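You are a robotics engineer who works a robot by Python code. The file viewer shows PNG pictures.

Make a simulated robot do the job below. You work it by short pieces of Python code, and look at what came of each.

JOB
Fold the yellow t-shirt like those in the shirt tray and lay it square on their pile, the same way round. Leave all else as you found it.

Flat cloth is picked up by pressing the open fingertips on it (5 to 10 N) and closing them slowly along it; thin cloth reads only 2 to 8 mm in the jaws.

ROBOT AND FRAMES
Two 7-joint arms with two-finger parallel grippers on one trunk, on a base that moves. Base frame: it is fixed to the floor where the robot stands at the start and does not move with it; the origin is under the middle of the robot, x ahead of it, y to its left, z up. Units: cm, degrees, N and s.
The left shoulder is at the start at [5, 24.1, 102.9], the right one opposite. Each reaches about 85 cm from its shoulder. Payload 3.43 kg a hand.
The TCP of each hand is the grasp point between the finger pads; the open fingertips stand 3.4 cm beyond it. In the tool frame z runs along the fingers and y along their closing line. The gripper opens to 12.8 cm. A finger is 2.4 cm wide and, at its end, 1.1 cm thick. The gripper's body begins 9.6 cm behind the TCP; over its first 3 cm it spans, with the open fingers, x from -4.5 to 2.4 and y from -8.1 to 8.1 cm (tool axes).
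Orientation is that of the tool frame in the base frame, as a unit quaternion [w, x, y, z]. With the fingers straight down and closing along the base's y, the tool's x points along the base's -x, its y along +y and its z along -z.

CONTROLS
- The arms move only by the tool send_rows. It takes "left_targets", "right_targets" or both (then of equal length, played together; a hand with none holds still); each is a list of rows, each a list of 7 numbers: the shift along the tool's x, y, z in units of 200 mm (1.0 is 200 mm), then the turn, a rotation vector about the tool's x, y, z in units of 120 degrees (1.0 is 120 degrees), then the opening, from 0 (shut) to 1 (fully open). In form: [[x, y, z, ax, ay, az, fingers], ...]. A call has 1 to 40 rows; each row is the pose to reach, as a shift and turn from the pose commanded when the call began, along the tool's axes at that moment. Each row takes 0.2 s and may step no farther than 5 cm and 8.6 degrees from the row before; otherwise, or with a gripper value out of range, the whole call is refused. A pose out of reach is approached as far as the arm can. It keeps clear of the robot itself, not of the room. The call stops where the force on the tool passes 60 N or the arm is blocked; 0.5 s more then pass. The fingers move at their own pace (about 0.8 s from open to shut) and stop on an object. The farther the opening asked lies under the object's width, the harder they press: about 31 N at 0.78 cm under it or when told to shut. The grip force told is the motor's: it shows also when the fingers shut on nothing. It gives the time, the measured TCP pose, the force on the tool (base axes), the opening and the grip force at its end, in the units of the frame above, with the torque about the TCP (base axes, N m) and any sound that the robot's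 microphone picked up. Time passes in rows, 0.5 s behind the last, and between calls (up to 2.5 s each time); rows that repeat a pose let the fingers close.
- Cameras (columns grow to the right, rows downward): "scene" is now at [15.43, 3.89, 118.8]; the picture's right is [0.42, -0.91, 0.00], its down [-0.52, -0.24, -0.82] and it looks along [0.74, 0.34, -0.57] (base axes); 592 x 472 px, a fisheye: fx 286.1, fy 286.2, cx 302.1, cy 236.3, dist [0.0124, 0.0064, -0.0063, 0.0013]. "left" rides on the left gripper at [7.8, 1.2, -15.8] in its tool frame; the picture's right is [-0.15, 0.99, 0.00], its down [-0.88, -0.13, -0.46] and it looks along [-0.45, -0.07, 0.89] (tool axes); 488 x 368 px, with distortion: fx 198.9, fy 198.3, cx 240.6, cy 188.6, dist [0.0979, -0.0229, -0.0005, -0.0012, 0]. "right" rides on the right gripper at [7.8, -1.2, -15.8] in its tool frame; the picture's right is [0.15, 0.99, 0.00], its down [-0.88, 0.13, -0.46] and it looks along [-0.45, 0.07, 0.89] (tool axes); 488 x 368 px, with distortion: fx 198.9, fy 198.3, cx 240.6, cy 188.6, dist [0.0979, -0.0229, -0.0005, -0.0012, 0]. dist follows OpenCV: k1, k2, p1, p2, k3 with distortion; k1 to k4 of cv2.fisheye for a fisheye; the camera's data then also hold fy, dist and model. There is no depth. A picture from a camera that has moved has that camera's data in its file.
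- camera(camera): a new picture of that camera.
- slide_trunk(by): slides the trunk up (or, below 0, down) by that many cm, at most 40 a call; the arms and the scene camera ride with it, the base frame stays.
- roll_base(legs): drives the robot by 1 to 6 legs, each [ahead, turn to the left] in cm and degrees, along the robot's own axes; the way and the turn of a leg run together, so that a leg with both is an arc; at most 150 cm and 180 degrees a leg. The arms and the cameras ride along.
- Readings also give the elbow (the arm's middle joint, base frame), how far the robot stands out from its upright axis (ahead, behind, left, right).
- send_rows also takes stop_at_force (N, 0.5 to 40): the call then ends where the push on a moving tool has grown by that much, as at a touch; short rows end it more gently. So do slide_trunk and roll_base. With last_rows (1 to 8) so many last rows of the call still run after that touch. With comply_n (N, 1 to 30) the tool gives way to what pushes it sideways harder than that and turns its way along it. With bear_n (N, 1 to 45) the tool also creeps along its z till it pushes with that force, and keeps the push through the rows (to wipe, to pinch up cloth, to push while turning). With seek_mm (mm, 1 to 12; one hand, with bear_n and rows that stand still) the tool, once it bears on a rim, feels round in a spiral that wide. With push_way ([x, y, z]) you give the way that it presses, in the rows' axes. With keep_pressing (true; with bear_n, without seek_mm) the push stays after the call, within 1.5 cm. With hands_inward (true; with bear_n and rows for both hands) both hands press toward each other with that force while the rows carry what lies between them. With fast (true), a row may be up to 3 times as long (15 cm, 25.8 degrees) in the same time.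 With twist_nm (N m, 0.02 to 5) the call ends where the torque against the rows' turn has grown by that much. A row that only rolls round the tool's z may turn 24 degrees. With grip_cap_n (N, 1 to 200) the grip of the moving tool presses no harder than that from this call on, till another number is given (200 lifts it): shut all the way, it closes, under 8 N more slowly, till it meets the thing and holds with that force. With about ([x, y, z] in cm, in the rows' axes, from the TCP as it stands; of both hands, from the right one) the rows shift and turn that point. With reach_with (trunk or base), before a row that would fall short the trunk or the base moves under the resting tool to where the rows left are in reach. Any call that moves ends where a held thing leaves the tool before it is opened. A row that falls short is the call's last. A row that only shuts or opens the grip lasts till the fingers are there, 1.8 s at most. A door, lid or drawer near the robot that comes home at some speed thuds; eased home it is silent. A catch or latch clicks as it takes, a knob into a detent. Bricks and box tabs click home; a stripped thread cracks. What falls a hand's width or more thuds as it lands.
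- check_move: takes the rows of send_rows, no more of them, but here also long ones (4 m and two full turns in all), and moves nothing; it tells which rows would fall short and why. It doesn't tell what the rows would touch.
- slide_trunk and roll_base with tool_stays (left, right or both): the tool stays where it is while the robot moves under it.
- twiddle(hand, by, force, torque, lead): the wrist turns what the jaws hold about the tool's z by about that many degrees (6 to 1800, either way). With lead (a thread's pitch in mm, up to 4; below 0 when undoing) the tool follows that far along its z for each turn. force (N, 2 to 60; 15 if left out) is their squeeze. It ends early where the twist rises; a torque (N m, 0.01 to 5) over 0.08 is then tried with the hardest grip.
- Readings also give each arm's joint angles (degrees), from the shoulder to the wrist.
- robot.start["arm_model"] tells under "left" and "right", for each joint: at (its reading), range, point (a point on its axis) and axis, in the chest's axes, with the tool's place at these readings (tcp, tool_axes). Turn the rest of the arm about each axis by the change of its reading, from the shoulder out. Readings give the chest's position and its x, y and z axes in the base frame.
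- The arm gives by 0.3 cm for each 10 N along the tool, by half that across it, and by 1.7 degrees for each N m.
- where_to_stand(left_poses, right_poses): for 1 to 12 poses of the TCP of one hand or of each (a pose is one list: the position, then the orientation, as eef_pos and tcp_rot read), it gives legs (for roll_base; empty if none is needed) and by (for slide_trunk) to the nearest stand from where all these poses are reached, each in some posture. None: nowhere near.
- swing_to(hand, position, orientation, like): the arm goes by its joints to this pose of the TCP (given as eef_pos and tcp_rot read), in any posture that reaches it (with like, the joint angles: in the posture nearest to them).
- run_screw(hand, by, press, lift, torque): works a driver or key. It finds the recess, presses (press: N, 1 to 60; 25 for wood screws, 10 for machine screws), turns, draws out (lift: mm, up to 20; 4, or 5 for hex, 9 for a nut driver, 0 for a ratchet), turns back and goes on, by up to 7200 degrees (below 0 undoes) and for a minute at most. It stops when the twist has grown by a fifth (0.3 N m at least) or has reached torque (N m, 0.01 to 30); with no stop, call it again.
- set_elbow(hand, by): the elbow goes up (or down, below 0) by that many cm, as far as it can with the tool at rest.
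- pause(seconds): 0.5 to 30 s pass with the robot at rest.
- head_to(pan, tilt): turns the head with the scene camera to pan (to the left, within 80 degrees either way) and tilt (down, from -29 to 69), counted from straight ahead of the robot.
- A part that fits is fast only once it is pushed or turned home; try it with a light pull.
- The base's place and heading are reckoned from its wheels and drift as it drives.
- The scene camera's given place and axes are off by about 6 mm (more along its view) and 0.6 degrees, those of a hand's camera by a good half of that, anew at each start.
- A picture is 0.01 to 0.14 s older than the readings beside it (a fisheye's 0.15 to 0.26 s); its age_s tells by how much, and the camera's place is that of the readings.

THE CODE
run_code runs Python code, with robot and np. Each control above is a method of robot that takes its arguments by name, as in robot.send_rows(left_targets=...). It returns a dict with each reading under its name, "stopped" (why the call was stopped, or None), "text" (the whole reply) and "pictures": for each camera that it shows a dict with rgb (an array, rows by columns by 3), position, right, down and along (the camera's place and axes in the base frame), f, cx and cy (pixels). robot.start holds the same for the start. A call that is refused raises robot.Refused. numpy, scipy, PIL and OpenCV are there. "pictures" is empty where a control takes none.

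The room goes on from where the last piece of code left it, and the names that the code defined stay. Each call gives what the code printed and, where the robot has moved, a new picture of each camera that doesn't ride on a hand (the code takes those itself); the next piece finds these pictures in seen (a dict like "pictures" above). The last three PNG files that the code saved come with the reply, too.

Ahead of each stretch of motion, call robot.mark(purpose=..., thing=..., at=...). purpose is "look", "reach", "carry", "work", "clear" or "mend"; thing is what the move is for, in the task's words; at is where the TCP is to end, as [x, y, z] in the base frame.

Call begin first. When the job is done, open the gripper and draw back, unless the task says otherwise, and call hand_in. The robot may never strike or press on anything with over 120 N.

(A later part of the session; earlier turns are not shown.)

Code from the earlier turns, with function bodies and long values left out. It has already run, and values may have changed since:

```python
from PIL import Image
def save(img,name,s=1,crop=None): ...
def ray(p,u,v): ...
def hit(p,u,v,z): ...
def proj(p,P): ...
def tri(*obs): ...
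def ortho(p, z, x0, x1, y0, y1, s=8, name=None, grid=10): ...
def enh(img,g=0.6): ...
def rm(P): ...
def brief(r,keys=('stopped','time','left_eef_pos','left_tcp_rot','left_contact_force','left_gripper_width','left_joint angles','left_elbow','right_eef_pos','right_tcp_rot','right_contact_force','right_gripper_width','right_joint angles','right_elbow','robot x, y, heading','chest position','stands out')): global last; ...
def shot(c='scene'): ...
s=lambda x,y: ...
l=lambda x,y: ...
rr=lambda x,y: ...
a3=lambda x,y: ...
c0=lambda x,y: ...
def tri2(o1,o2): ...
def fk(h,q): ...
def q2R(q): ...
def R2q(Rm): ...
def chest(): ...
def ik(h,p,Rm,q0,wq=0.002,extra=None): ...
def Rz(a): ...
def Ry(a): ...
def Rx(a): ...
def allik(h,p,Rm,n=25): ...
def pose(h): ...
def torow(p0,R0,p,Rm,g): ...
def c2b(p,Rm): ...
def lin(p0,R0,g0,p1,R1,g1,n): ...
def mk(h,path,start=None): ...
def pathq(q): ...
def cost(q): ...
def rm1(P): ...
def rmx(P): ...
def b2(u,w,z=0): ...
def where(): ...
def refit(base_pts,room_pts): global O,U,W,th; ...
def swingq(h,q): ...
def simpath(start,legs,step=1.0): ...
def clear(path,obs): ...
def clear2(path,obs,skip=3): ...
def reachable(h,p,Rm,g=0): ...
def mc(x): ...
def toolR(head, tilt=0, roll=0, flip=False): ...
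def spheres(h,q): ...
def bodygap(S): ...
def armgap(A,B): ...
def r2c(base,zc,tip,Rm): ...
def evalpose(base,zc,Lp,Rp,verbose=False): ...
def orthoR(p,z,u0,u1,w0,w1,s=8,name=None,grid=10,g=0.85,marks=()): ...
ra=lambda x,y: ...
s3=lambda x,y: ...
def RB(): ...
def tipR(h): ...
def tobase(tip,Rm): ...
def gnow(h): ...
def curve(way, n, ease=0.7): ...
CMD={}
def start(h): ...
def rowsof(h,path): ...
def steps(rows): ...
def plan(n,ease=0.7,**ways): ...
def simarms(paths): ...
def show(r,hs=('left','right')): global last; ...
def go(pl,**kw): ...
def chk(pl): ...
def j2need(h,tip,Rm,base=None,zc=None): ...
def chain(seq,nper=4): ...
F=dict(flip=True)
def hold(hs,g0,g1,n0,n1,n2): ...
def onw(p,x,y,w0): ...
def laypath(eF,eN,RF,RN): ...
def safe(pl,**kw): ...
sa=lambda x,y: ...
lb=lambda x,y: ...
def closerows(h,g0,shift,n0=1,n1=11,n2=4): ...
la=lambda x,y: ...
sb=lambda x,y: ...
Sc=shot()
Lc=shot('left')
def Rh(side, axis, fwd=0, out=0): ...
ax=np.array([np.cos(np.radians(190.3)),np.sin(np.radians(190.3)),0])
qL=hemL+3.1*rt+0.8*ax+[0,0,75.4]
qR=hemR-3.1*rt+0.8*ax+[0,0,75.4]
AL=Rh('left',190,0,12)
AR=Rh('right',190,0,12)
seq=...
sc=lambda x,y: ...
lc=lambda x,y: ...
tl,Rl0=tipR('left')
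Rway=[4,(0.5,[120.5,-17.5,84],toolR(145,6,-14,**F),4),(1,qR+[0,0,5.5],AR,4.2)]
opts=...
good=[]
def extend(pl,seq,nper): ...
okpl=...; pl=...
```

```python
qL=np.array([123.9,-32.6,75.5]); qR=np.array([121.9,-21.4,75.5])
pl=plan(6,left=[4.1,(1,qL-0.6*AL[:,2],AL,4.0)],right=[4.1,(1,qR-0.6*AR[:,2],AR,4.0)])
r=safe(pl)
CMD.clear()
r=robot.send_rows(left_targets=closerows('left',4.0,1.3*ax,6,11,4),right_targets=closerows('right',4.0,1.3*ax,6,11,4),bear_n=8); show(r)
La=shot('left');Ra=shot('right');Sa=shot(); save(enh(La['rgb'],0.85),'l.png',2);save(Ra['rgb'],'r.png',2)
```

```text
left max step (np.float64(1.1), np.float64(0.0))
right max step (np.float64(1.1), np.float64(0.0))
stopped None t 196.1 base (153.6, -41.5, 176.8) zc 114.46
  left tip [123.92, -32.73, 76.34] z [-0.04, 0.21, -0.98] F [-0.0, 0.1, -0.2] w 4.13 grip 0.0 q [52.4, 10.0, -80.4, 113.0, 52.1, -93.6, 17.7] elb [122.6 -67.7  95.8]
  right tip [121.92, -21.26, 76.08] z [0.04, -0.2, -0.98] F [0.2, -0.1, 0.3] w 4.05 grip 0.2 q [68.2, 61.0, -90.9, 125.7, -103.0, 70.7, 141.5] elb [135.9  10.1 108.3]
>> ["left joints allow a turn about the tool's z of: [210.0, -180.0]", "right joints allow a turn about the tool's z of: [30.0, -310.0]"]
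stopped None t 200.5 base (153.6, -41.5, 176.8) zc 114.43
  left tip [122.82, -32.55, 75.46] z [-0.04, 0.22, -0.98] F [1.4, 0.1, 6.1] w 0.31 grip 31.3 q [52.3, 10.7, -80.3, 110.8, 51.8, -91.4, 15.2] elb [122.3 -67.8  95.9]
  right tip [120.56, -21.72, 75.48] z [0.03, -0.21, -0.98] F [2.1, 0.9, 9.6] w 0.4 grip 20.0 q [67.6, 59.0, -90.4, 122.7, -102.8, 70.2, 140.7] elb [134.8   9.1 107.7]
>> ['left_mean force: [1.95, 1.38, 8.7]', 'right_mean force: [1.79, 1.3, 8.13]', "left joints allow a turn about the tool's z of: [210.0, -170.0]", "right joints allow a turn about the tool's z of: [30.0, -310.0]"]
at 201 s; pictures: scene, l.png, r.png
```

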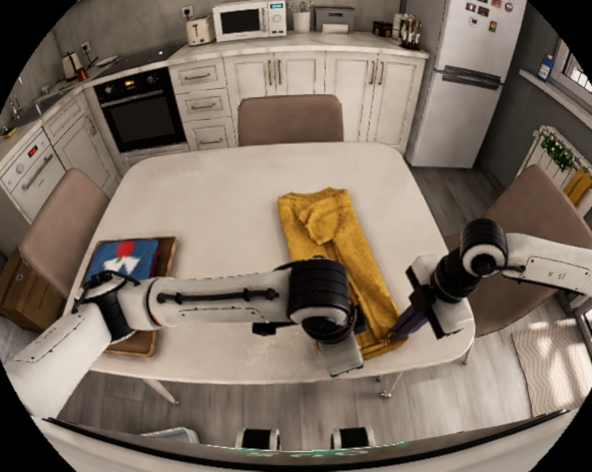

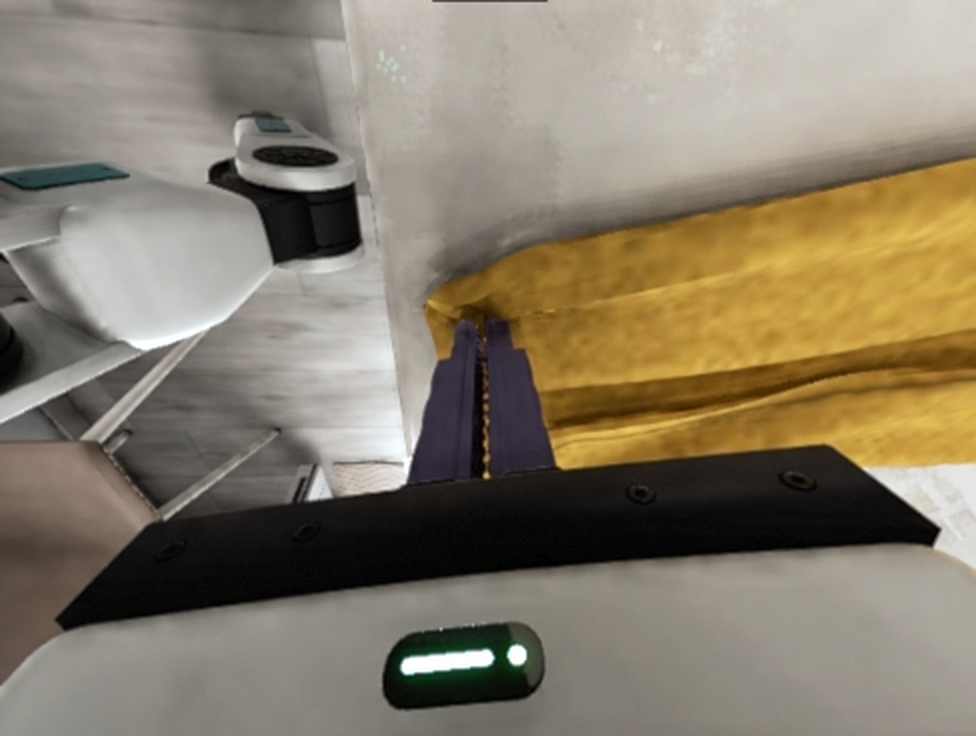

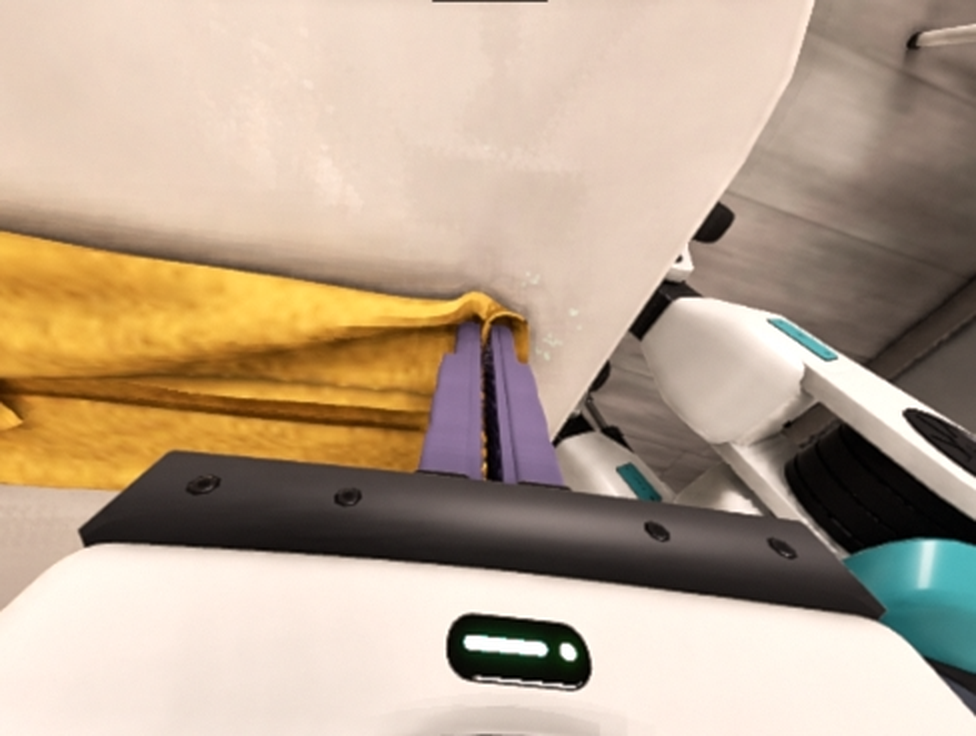

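```python
l0,_=tipR('left'); r0,_=tipR('right')
robot.mark(purpose='work',thing='yellow t-shirt: fold the hem up to the collar',at=b2(83,-40,81))
pl=plan(6,left=[0,(1,l0+1.3*ax+[0,0,6],AL,0)],right=[0,(1,r0+1.3*ax+[0,0,6],AR,0)])
r=safe(pl)
La=shot('left');Ra=shot('right');Sa=shot(); save(enh(La['rgb'],0.85),'l.png',2);save(Ra['rgb'],'r.png',2); save(enh(Sa['rgb'],0.7),'a.png',6,(290,270,450,390))
```

```text
left max step (np.float64(1.3), np.float64(0.1))
right max step (np.float64(1.3), np.float64(0.1))
stopped None t 202.6 base (153.6, -41.5, 176.8) zc 114.49
  left tip [121.37, -32.68, 81.09] z [-0.03, 0.2, -0.98] F [-0.3, 0.3, 0.1] w 0.3 grip 31.2 q [57.5, 8.8, -74.5, 111.7, 58.9, -98.3, 16.4] elb [120.4 -66.9  98.2]
  right tip [119.41, -21.93, 81.1] z [0.04, -0.2, -0.98] F [0.5, -0.7, -0.5] w 0.38 grip 20.0 q [73.6, 58.6, -85.4, 123.9, -94.9, 77.7, 141.0] elb [134.2   9.1 109.5]
>> ["left joints allow a turn about the tool's z of: [200.0, -170.0]", "right joints allow a turn about the tool's z of: [30.0, -310.0]"]
at 203 s; pictures: scene, l.png, r.png, a.png
```

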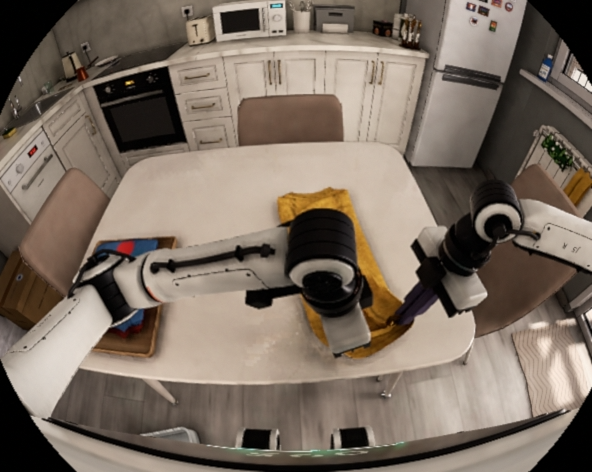

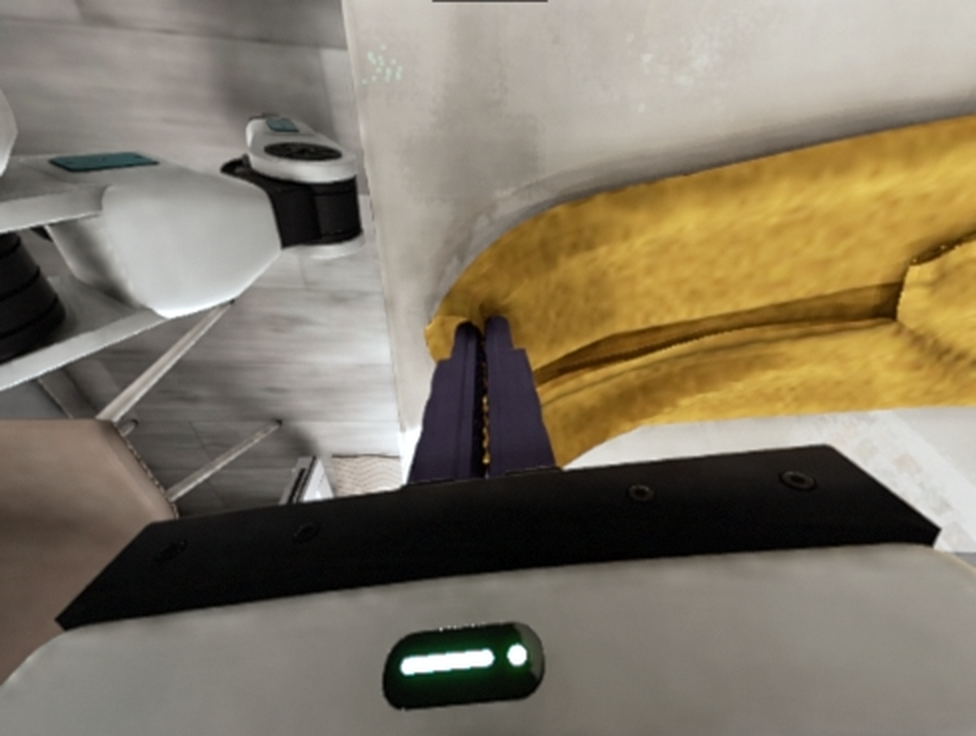

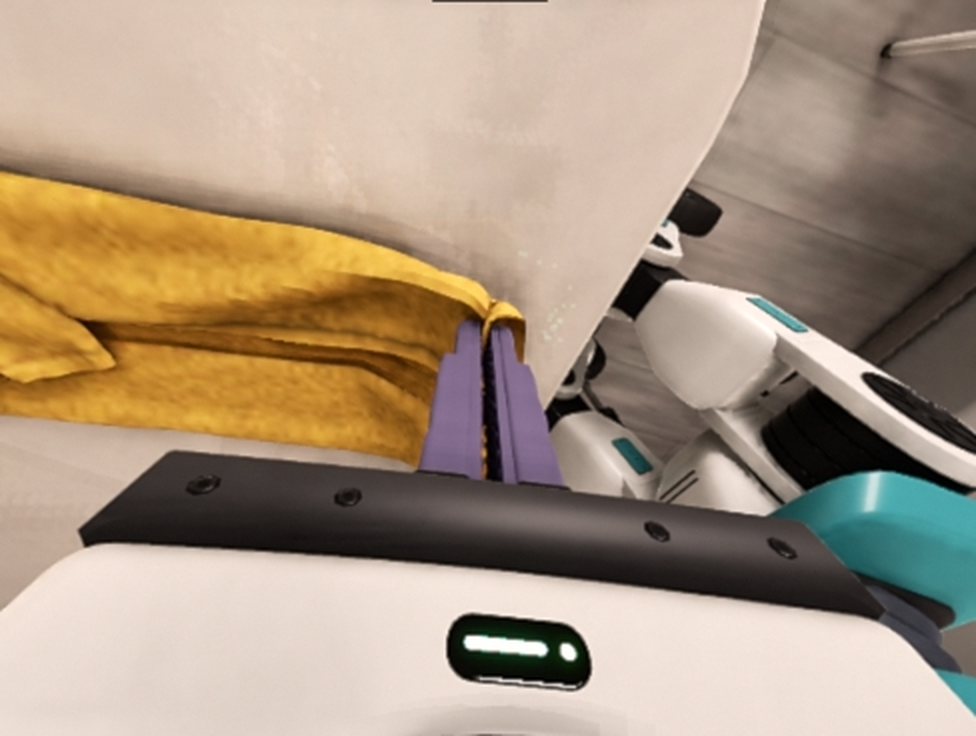

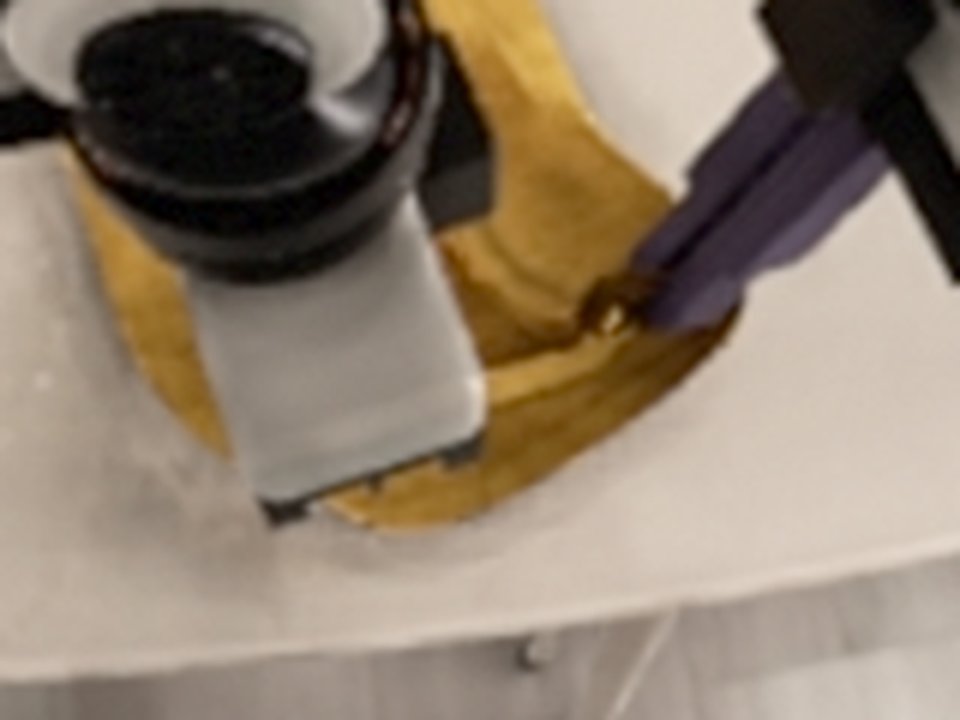

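```python
print([rm1(hit(Sa,x,y,75.6))[:2].tolist() for x,y in [(279,196),(349,189),(293,192),(331,187)]],[rm1(hit(Sc,x,y,75.6))[:2].tolist() for x,y in [(279,195),(349,188.5)]])
l1,_=tipR('left'); r1,_=tipR('right'); half=np.linalg.norm(l1-r1)/2; print(half)
def pair(c,axis,hs,fwd,out,g=0):
    a=np.radians(axis); rt=np.array([np.sin(a),-np.cos(a),0]); c=np.array(c,float)
    return (c-hs*rt,Rh('left',axis,fwd,out),g),(c+hs*rt,Rh('right',axis,fwd,out),g)
def pairway(items):
    Lw=[];Rw=[]
    for t,*a in items:
        l,r_=pair(*a); Lw.append((t,*l)); Rw.append((t,*r_))
    return dict(left=Lw,right=Rw)
w=pairway([(0.25,[114.5,-28.5,88],189,5.6,2,12),(0.55,[102,-31,91.5],187.5,5.7,10,12),(0.8,[91,-32.8,87.5],186,5.8,20,13),(1,[85.5,-33.4,82],185.5,5.8,26,14)])
pl=plan(20,left=[0]+w['left'],right=[0]+w['right'])
r=safe(pl)
La=shot('left');Ra=shot('right');Sa=shot(); save(enh(La['rgb'],0.85),'l.png',2);save(Ra['rgb'],'r.png',2); save(enh(Sa['rgb'],0.7),'a.png',6,(240,150,410,310))
```

```text
[[79.5, -43.8], [77.5, -24.0], [78.0, -39.9], [76.4, -29.0]] [[79.0, -43.8], [77.2, -23.9]]
5.46202741339529
left max step (np.float64(3.2), np.float64(2.8))
right max step (np.float64(3.1), np.float64(2.8))
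stopped None t 207.7 base (153.6, -41.5, 176.8) zc 114.54
  left tip [85.83, -39.22, 81.77] z [-0.45, 0.19, -0.87] F [-0.2, 0.1, -0.2] w 0.3 grip 30.7 q [70.3, 9.5, -72.4, 62.1, 51.5, -67.7, -32.8] elb [117.8 -67.  104.6]
  right tip [85.1, -27.8, 81.56] z [-0.4, -0.28, -0.87] F [-1.2, -0.3, 0.3] w 0.38 grip 20.3 q [75.3, 22.9, -80.3, 60.1, -102.7, 57.3, 113.9] elb [122.1  -5.4 107.4]
>> ["left joints allow a turn about the tool's z of: [140.0, -230.0]", "right joints allow a turn about the tool's z of: [60.0, -280.0]"]
at 208 s; pictures: scene, l.png, r.png, a.png
```

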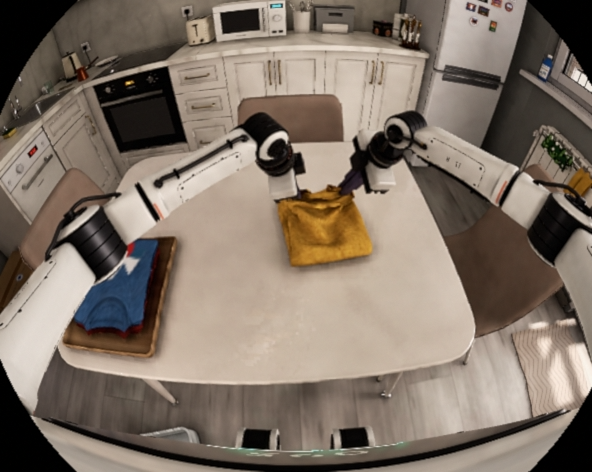

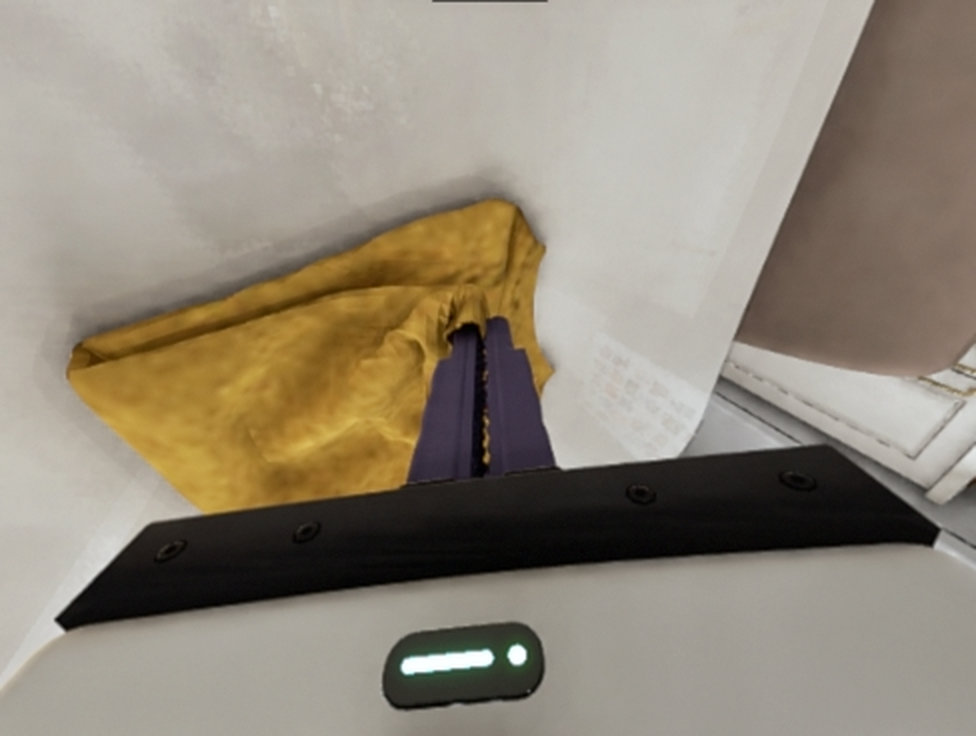

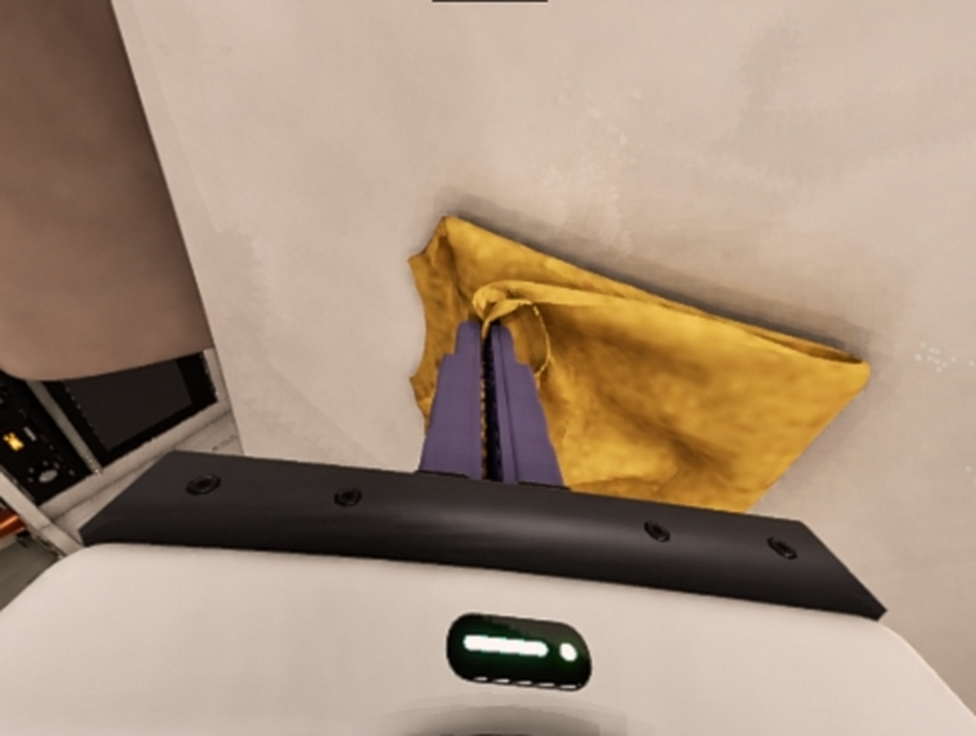

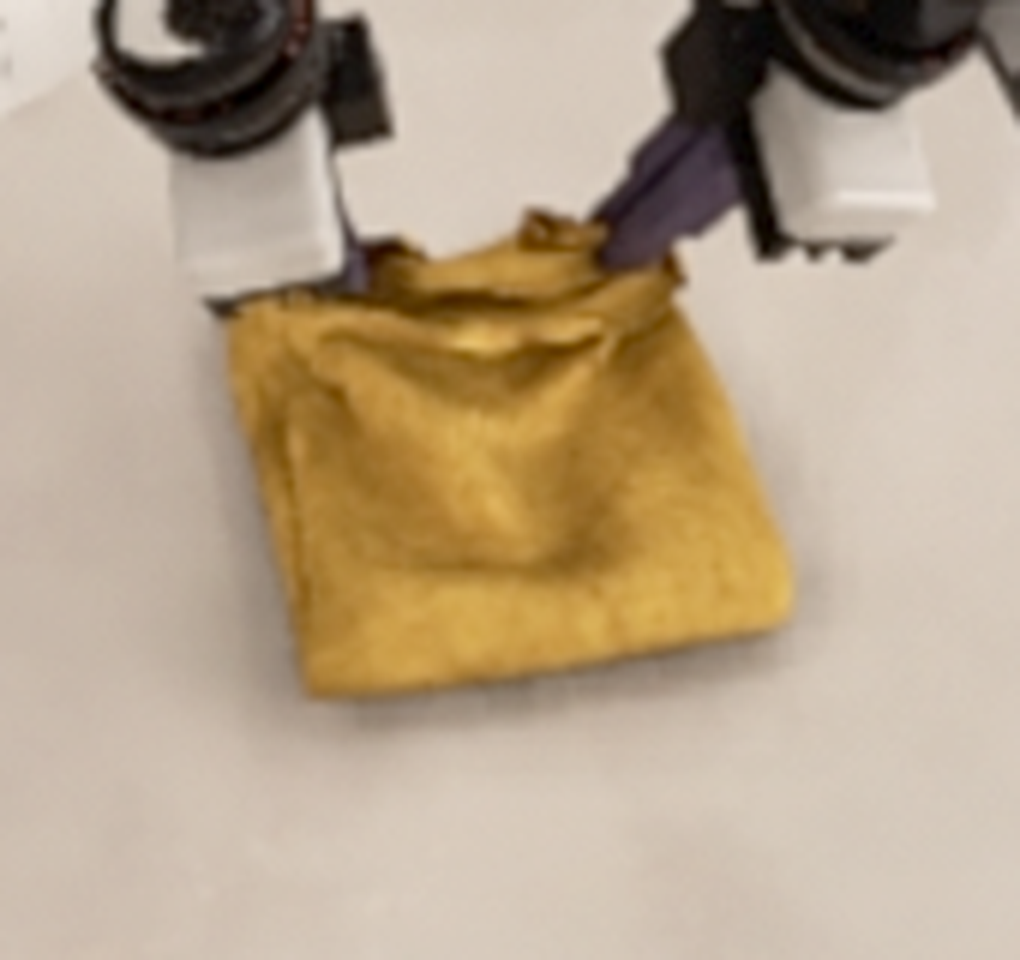

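```python
import inspect
p=shot('scene')
save(p['rgb'],'s.png',2)
print(where())
print(tipR('left'),tipR('right'))
```

```text
(153.6, -41.5, 176.8)
(array([ 85.8, -39.2,  81.8]), array([[-0. , -0.9, -0.4],
       [-1. , -0.1,  0.2],
       [-0.2,  0.4, -0.9]])) (array([ 85.1, -27.8,  81.6]), array([[-0.2,  0.9, -0.4],
       [ 1. ,  0.1, -0.3],
       [-0.2, -0.4, -0.9]]))
at 208 s; pictures: s.png
```

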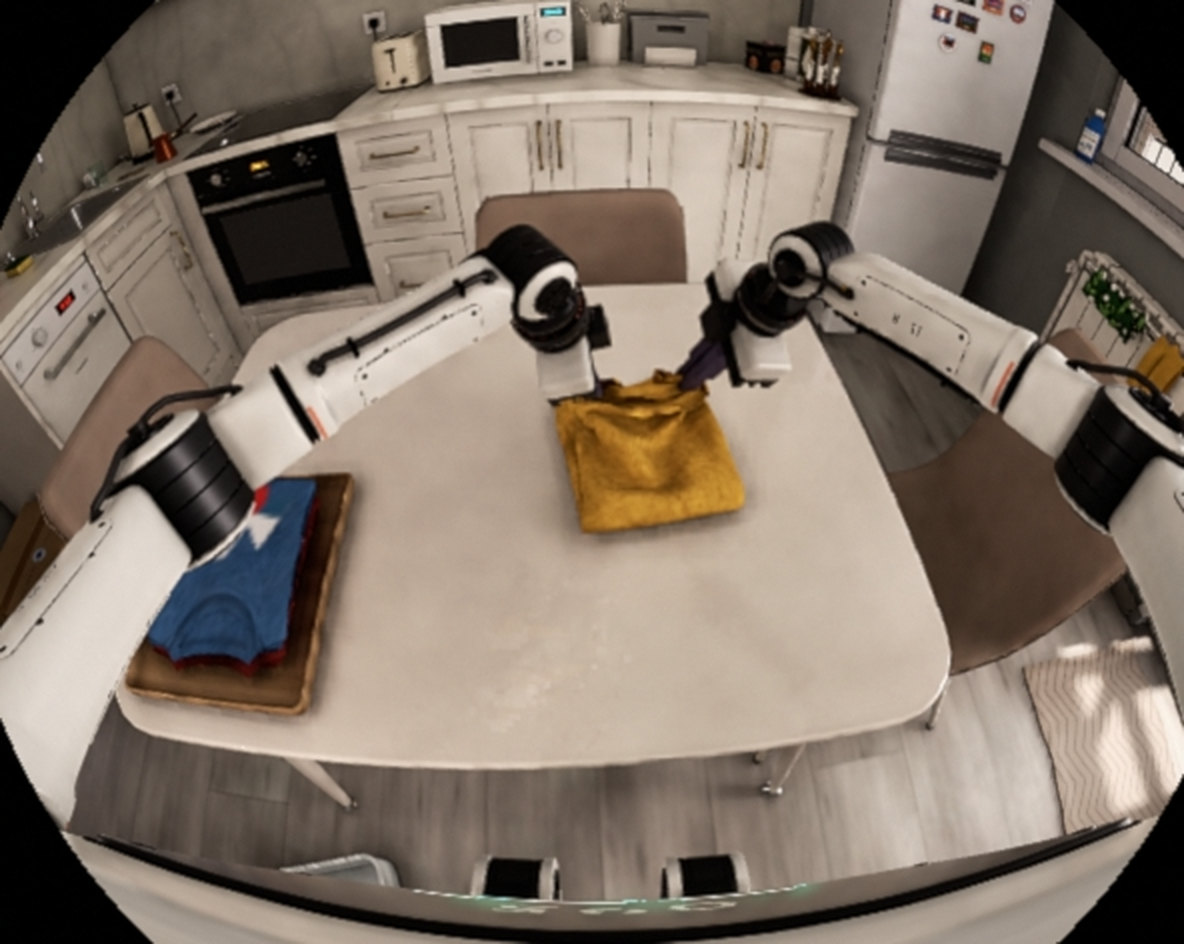

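```python
pl_=shot('left'); pr_=shot('right')
save(np.hstack([enh(pl_['rgb'],0.8),enh(pr_['rgb'],0.8)]),'h.png',1.6)
orthoR(p,76.5,65,115,-60,-10,14,'o.png',5)
save(enh(p['rgb'],0.8),'s.png',6,(260,160,400,280))
```

```text
at 208 s; pictures: h.png, o.png, s.png
```

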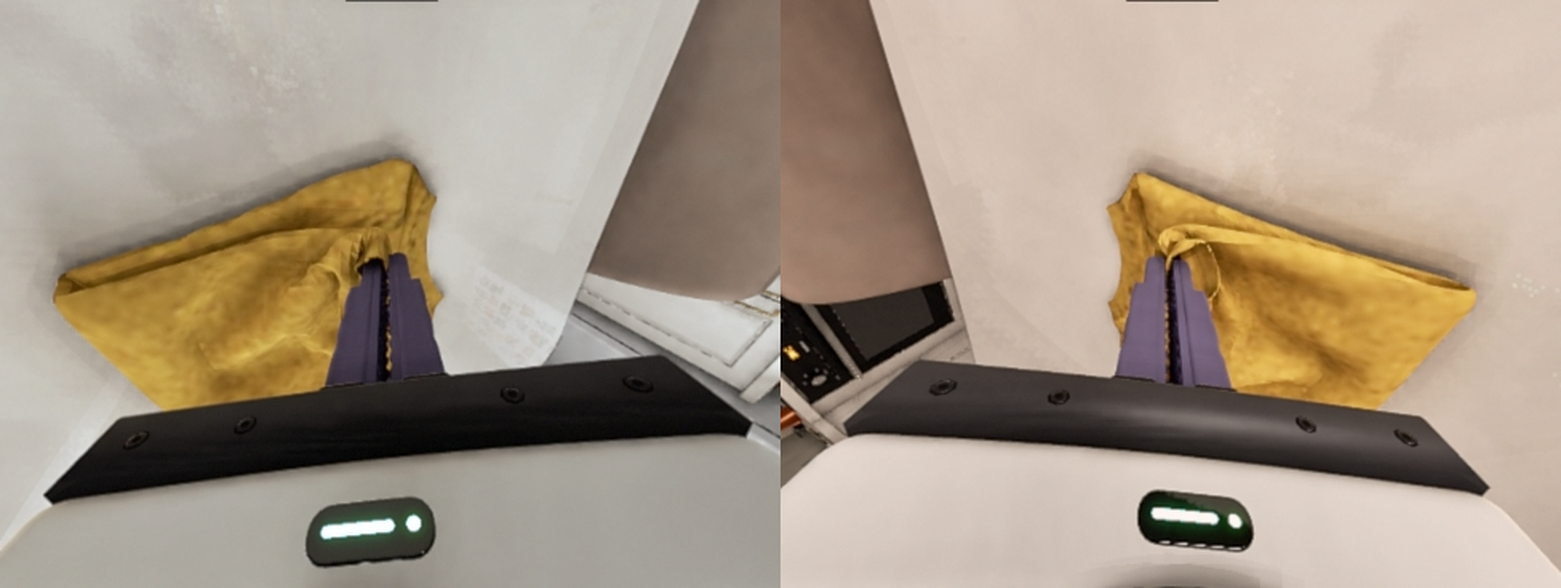

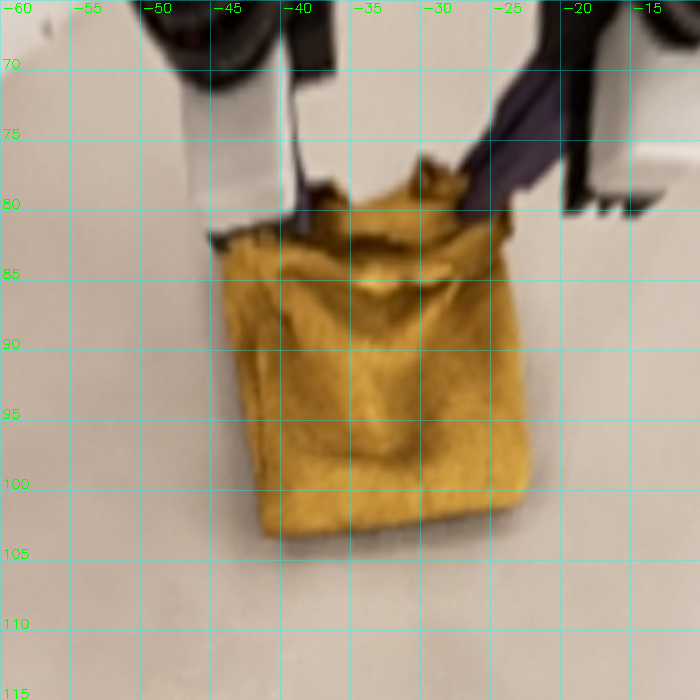

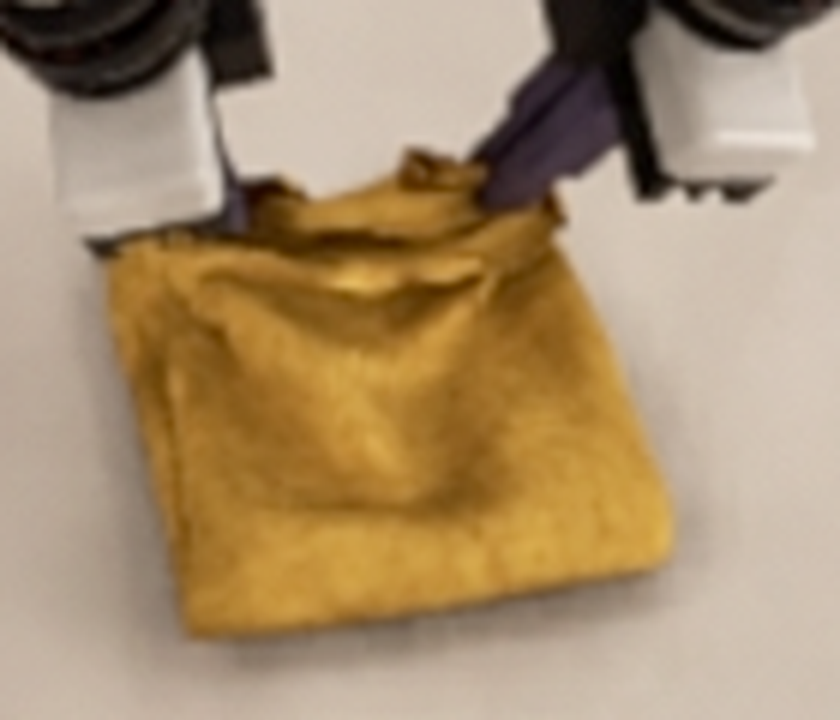

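```python
a=Image.fromarray(enh(pl_['rgb'],0.7)).crop((130,90,290,250)).resize((800,800),Image.LANCZOS)
b=Image.fromarray(enh(pr_['rgb'],0.7)).crop((190,90,350,250)).resize((800,800),Image.LANCZOS)
save(np.hstack([np.array(a),np.array(b)]),'h.png')
```

```text
at 208 s; pictures: h.png
```

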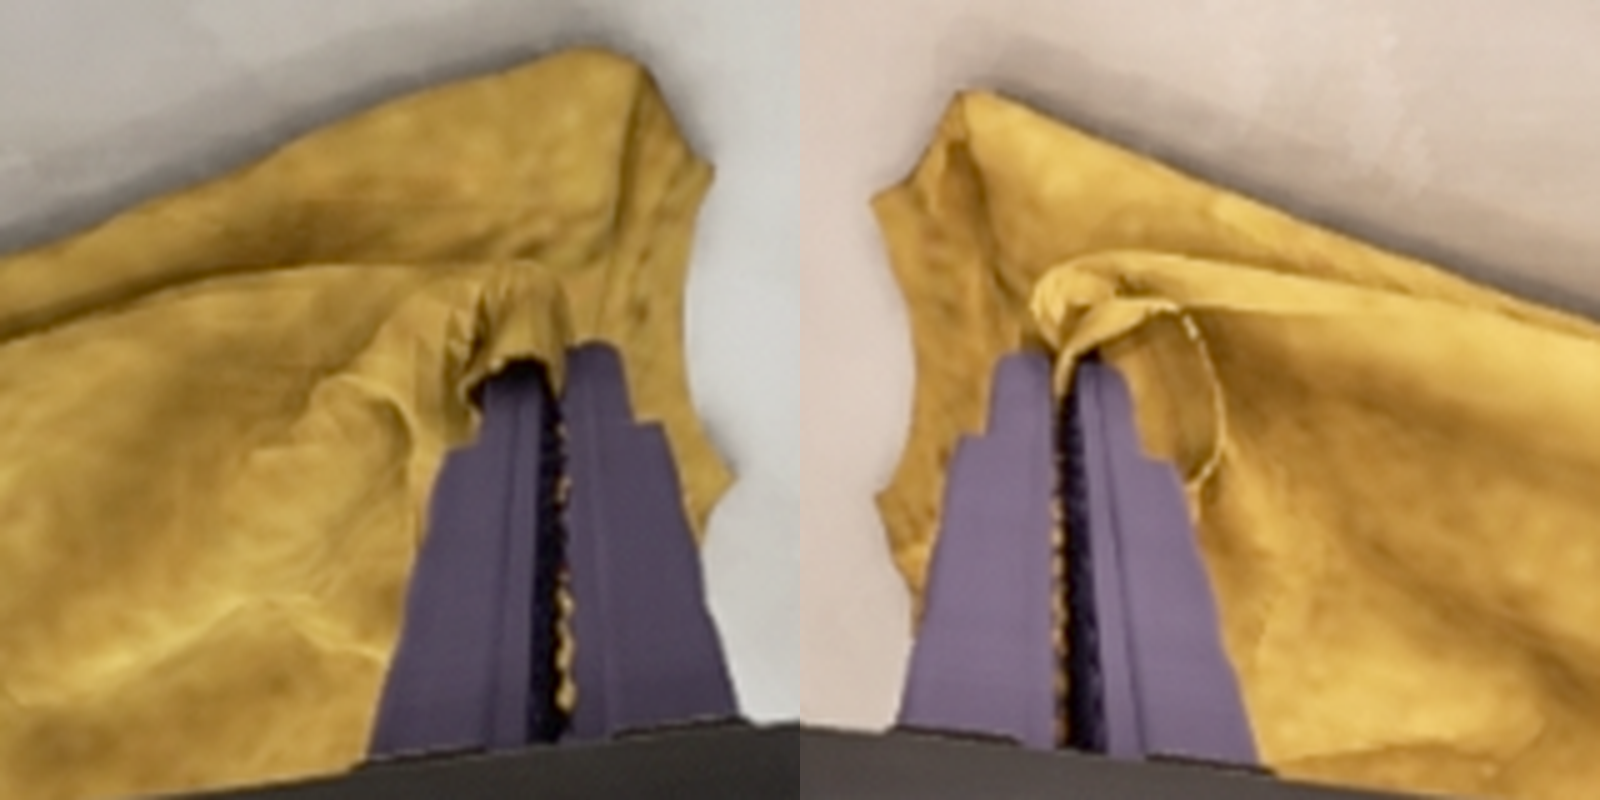

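```python
robot.mark(purpose='work',thing='yellow t-shirt (fold hem up to the shoulders)',at=b2(82.7,-33.7,81).tolist())
w=pairway([(0.55,(83.7,-33.65,80.0),185.5,6.1,27,14,0),(1,(82.7,-33.75,77.9),185.5,6.3,28,14,0)])
pl=plan(5,left=[0]+w['left'],right=[0]+w['right'])
r=safe(pl)
p=shot('scene'); pl_=shot('left'); pr_=shot('right')
a=Image.fromarray(enh(pl_['rgb'],0.7)).crop((10,70,310,270)).resize((810,540),Image.LANCZOS)
b=Image.fromarray(enh(pr_['rgb'],0.7)).crop((170,70,470,270)).resize((810,540),Image.LANCZOS)
save(np.hstack([np.array(a),np.array(b)]),'h.png')
orthoR(p,76.5,65,115,-60,-10,14,'o.png',5)
```

```text
Traceback (most recent call last):
  File "code104", line 2, in <module>
    robot.mark(purpose='work',thing='yellow t-shirt (fold hem up to the shoulders)',at=b2(82.7,-33.7,81).tolist())
                                                                                       ^^^^^^^^^^^^^^^^^^^^^^^^
AttributeError: 'list' object has no attribute 'tolist'
at 208 s; pictures: none, as the robot has not moved
```

```python
robot.mark(purpose='work',thing='yellow t-shirt (fold hem up to the shoulders)',at=b2(82.7,-33.7,81))
w=pairway([(0.55,(83.7,-33.65,80.0),185.5,6.1,27,14,0),(1,(82.7,-33.75,77.9),185.5,6.3,28,14,0)])
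pl=plan(5,left=[0]+w['left'],right=[0]+w['right'])
r=safe(pl)
p=shot('scene'); pl_=shot('left'); pr_=shot('right')
def hands(name='h.png',g=0.7,cl=(10,70,310,270),cr=(170,70,470,270),s=2.7):
    global pl_,pr_
    pl_=shot('left'); pr_=shot('right')
    a=Image.fromarray(enh(pl_['rgb'],g)).crop(cl); b=Image.fromarray(enh(pr_['rgb'],g)).crop(cr)
    a=a.resize((int(a.width*s),int(a.height*s)),Image.LANCZOS); b=b.resize((int(b.width*s),int(b.height*s)),Image.LANCZOS)
    save(np.hstack([np.array(a),np.array(b)]),name)
hands()
orthoR(p,76.5,65,115,-60,-10,14,'o.png',5)
```

```text
left max step (np.float64(1.3), np.float64(0.5))
right max step (np.float64(1.3), np.float64(0.5))
stopped None t 209.2 base (153.6, -41.5, 176.8) zc 114.54
  left tip [83.08, -40.0, 77.61] z [-0.48, 0.18, -0.86] F [-0.0, 1.4, -0.5] w 0.3 grip 31.0 q [67.7, 6.1, -73.0, 51.0, 49.8, -59.1, -38.1] elb [118.4 -65.4 103.2]
  right tip [82.14, -27.51, 77.59] z [-0.43, -0.28, -0.86] F [-0.1, -1.7, 1.3] w 0.38 grip 19.9 q [72.2, 15.8, -79.3, 44.8, -101.1, 51.4, 104.2] elb [121.1  -9.1 105.6]
>> ["left joints allow a turn about the tool's z of: [140.0, -230.0]", "right joints allow a turn about the tool's z of: [70.0, -270.0]"]
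at 210 s; pictures: scene, h.png, o.png
```

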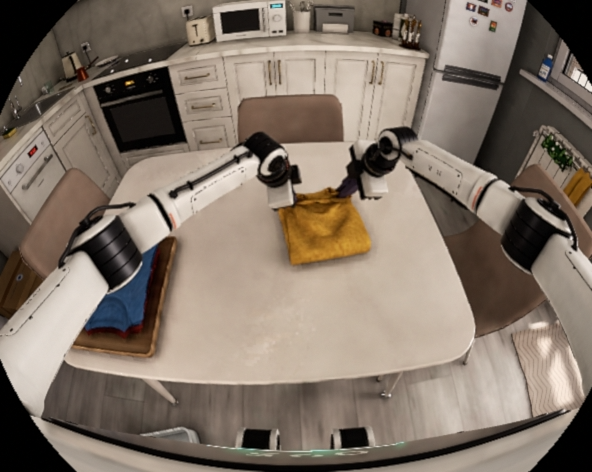

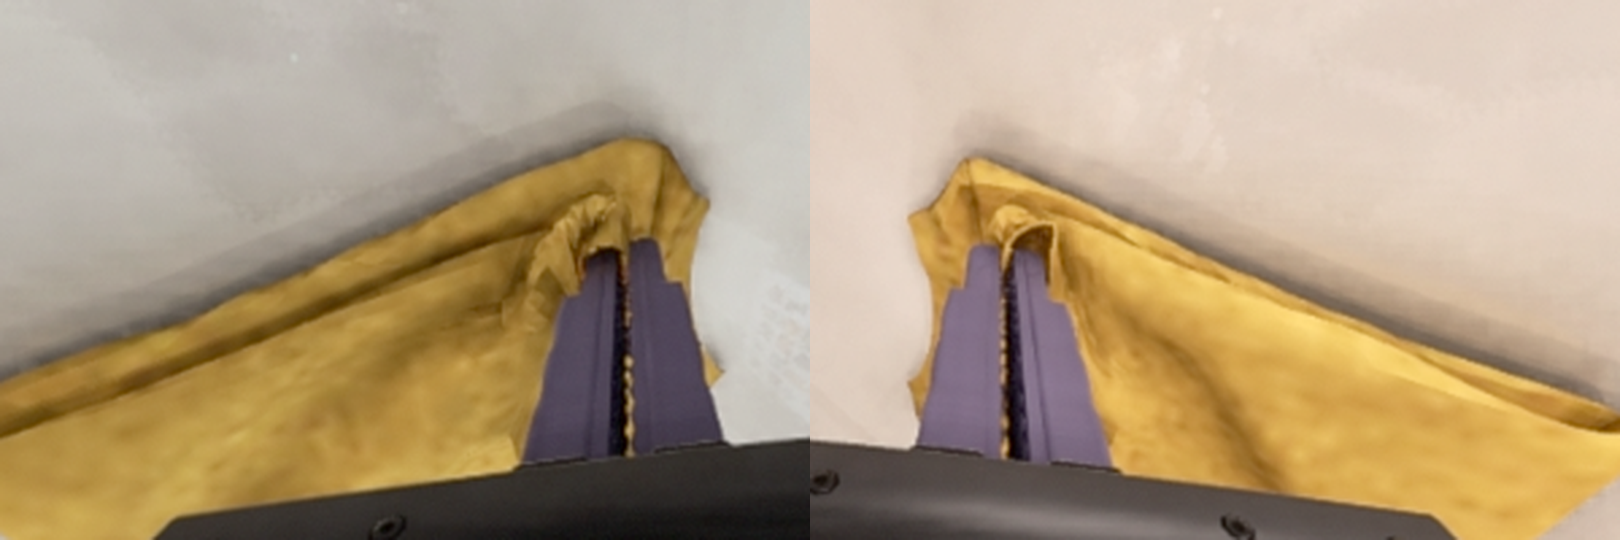

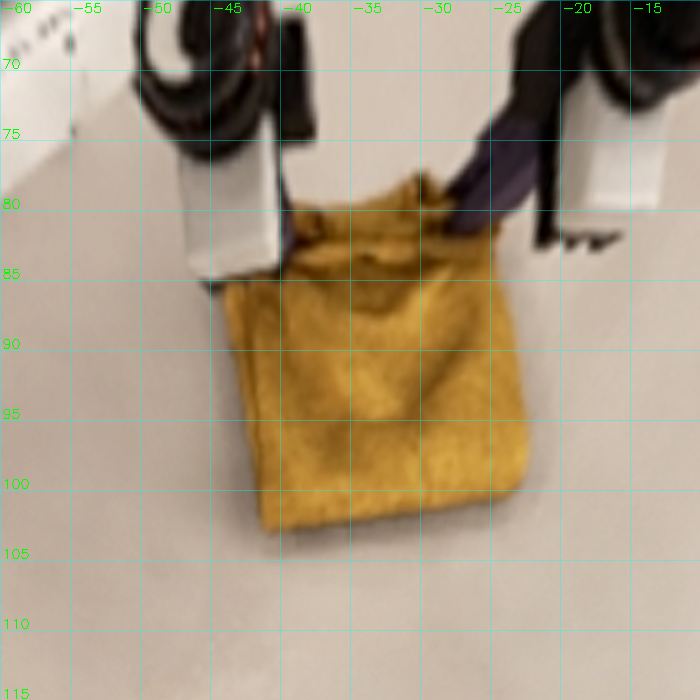

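```python
robot.mark(purpose='clear',thing='yellow t-shirt hem',at=b2(84,-33.7,93))
seq=[((82.55,-33.77,78.1),28,1.6),((82.4,-33.78,78.3),28,2.6),((82.2,-33.8,78.5),28.5,2.8),((81.8,-33.84,78.65),29,2.8),((81.0,-33.9,78.8),31,2.8),
     ((80.0,-34.0,78.9),33,2.8),((78.9,-34.1,79.05),35,2.8),((77.8,-34.2,79.4),36,2.8),((76.9,-34.3,80.4),36,2.8),((76.6,-34.3,82.4),34,2.8),
     ((77.2,-34.3,85.0),31,3.2),((79.0,-34.1,87.6),27,3.8),((81.5,-33.9,89.5),23,4.4),((83.5,-33.7,90.3),21,5),((84.3,-33.6,90.5),20,5)]
def seqplan(seq,axis,hs,out):
    P={'left':[],'right':[]}
    for s in seq:
        c,f,g=s[:3]; hs_=s[3] if len(s)>3 else hs; o_=s[4] if len(s)>4 else out; ax=s[5] if len(s)>5 else axis
        l,r_=pair(c,ax,hs_,f,o_,g); P['left'].append(l); P['right'].append(r_)
    rows={h+'_targets':rowsof(h,P[h]) for h in P}
    for h in P: print(h,steps(rows[h+'_targets']))
    return rows,P
pl=seqplan(seq,185.5,6.3,14)
r=safe(pl)
p=shot('scene'); hands(cl=(0,0,488,300),cr=(0,0,488,300),s=1.65)
orthoR(p,76.5,65,115,-60,-10,14,'o.png',5)
```

```text
left (np.float64(3.2), np.float64(4.0))
right (np.float64(3.2), np.float64(4.0))
stopped None t 213.1 base (153.6, -41.5, 176.8) zc 114.53
  left tip [84.78, -40.1, 90.08] z [-0.35, 0.2, -0.92] F [0.0, -0.1, 0.8] w 5.0 grip 0.0 q [79.9, 5.9, -66.3, 51.6, 61.8, -77.9, -42.4] elb [116.3 -64.9 110.2]
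  right tip [83.65, -27.29, 90.14] z [-0.31, -0.27, -0.91] F [-0.1, -0.4, 0.8] w 5.01 grip 0.1 q [84.9, 15.9, -76.2, 45.4, -95.5, 72.0, 106.4] elb [120.   -8.8 112.2]
>> ["left joints allow a turn about the tool's z of: [130.0, -230.0]", "right joints allow a turn about the tool's z of: [60.0, -270.0]"]
at 213 s; pictures: scene, h.png, o.png
```

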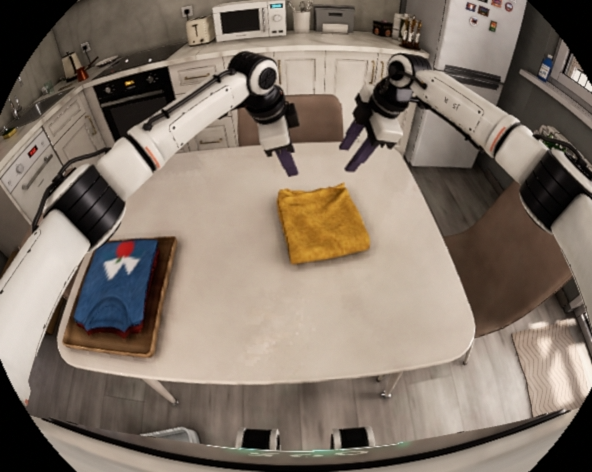

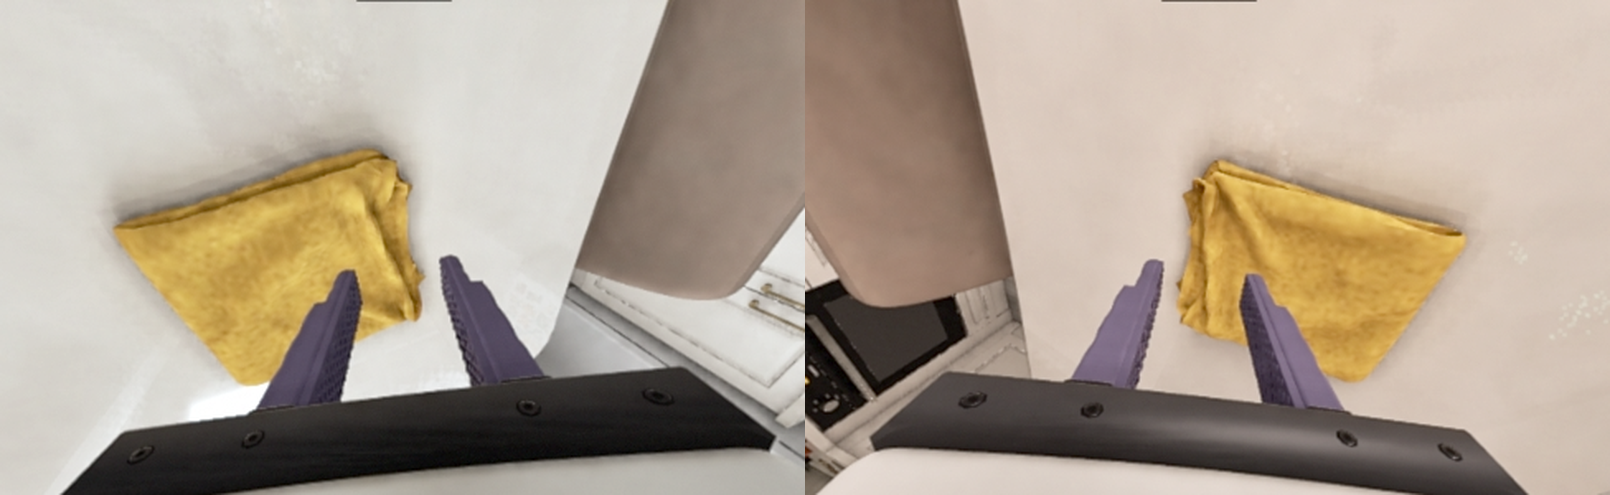

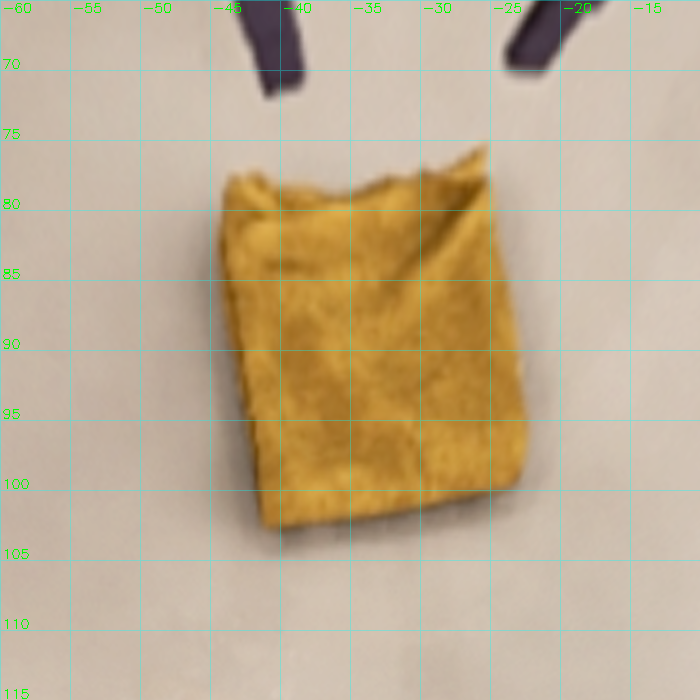

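```python
a=Image.fromarray(enh(pl_['rgb'],0.7)).crop((60,70,280,250)).resize((1320,1080),Image.LANCZOS); a.save('a.png')
b=Image.fromarray(enh(pr_['rgb'],0.7)).crop((210,70,430,250)).resize((1320,1080),Image.LANCZOS); b.save('b.png')
save(enh(p['rgb'],0.8),'s.png',8,(265,170,385,275))
```

```text
at 213 s; pictures: a.png, b.png, s.png
```

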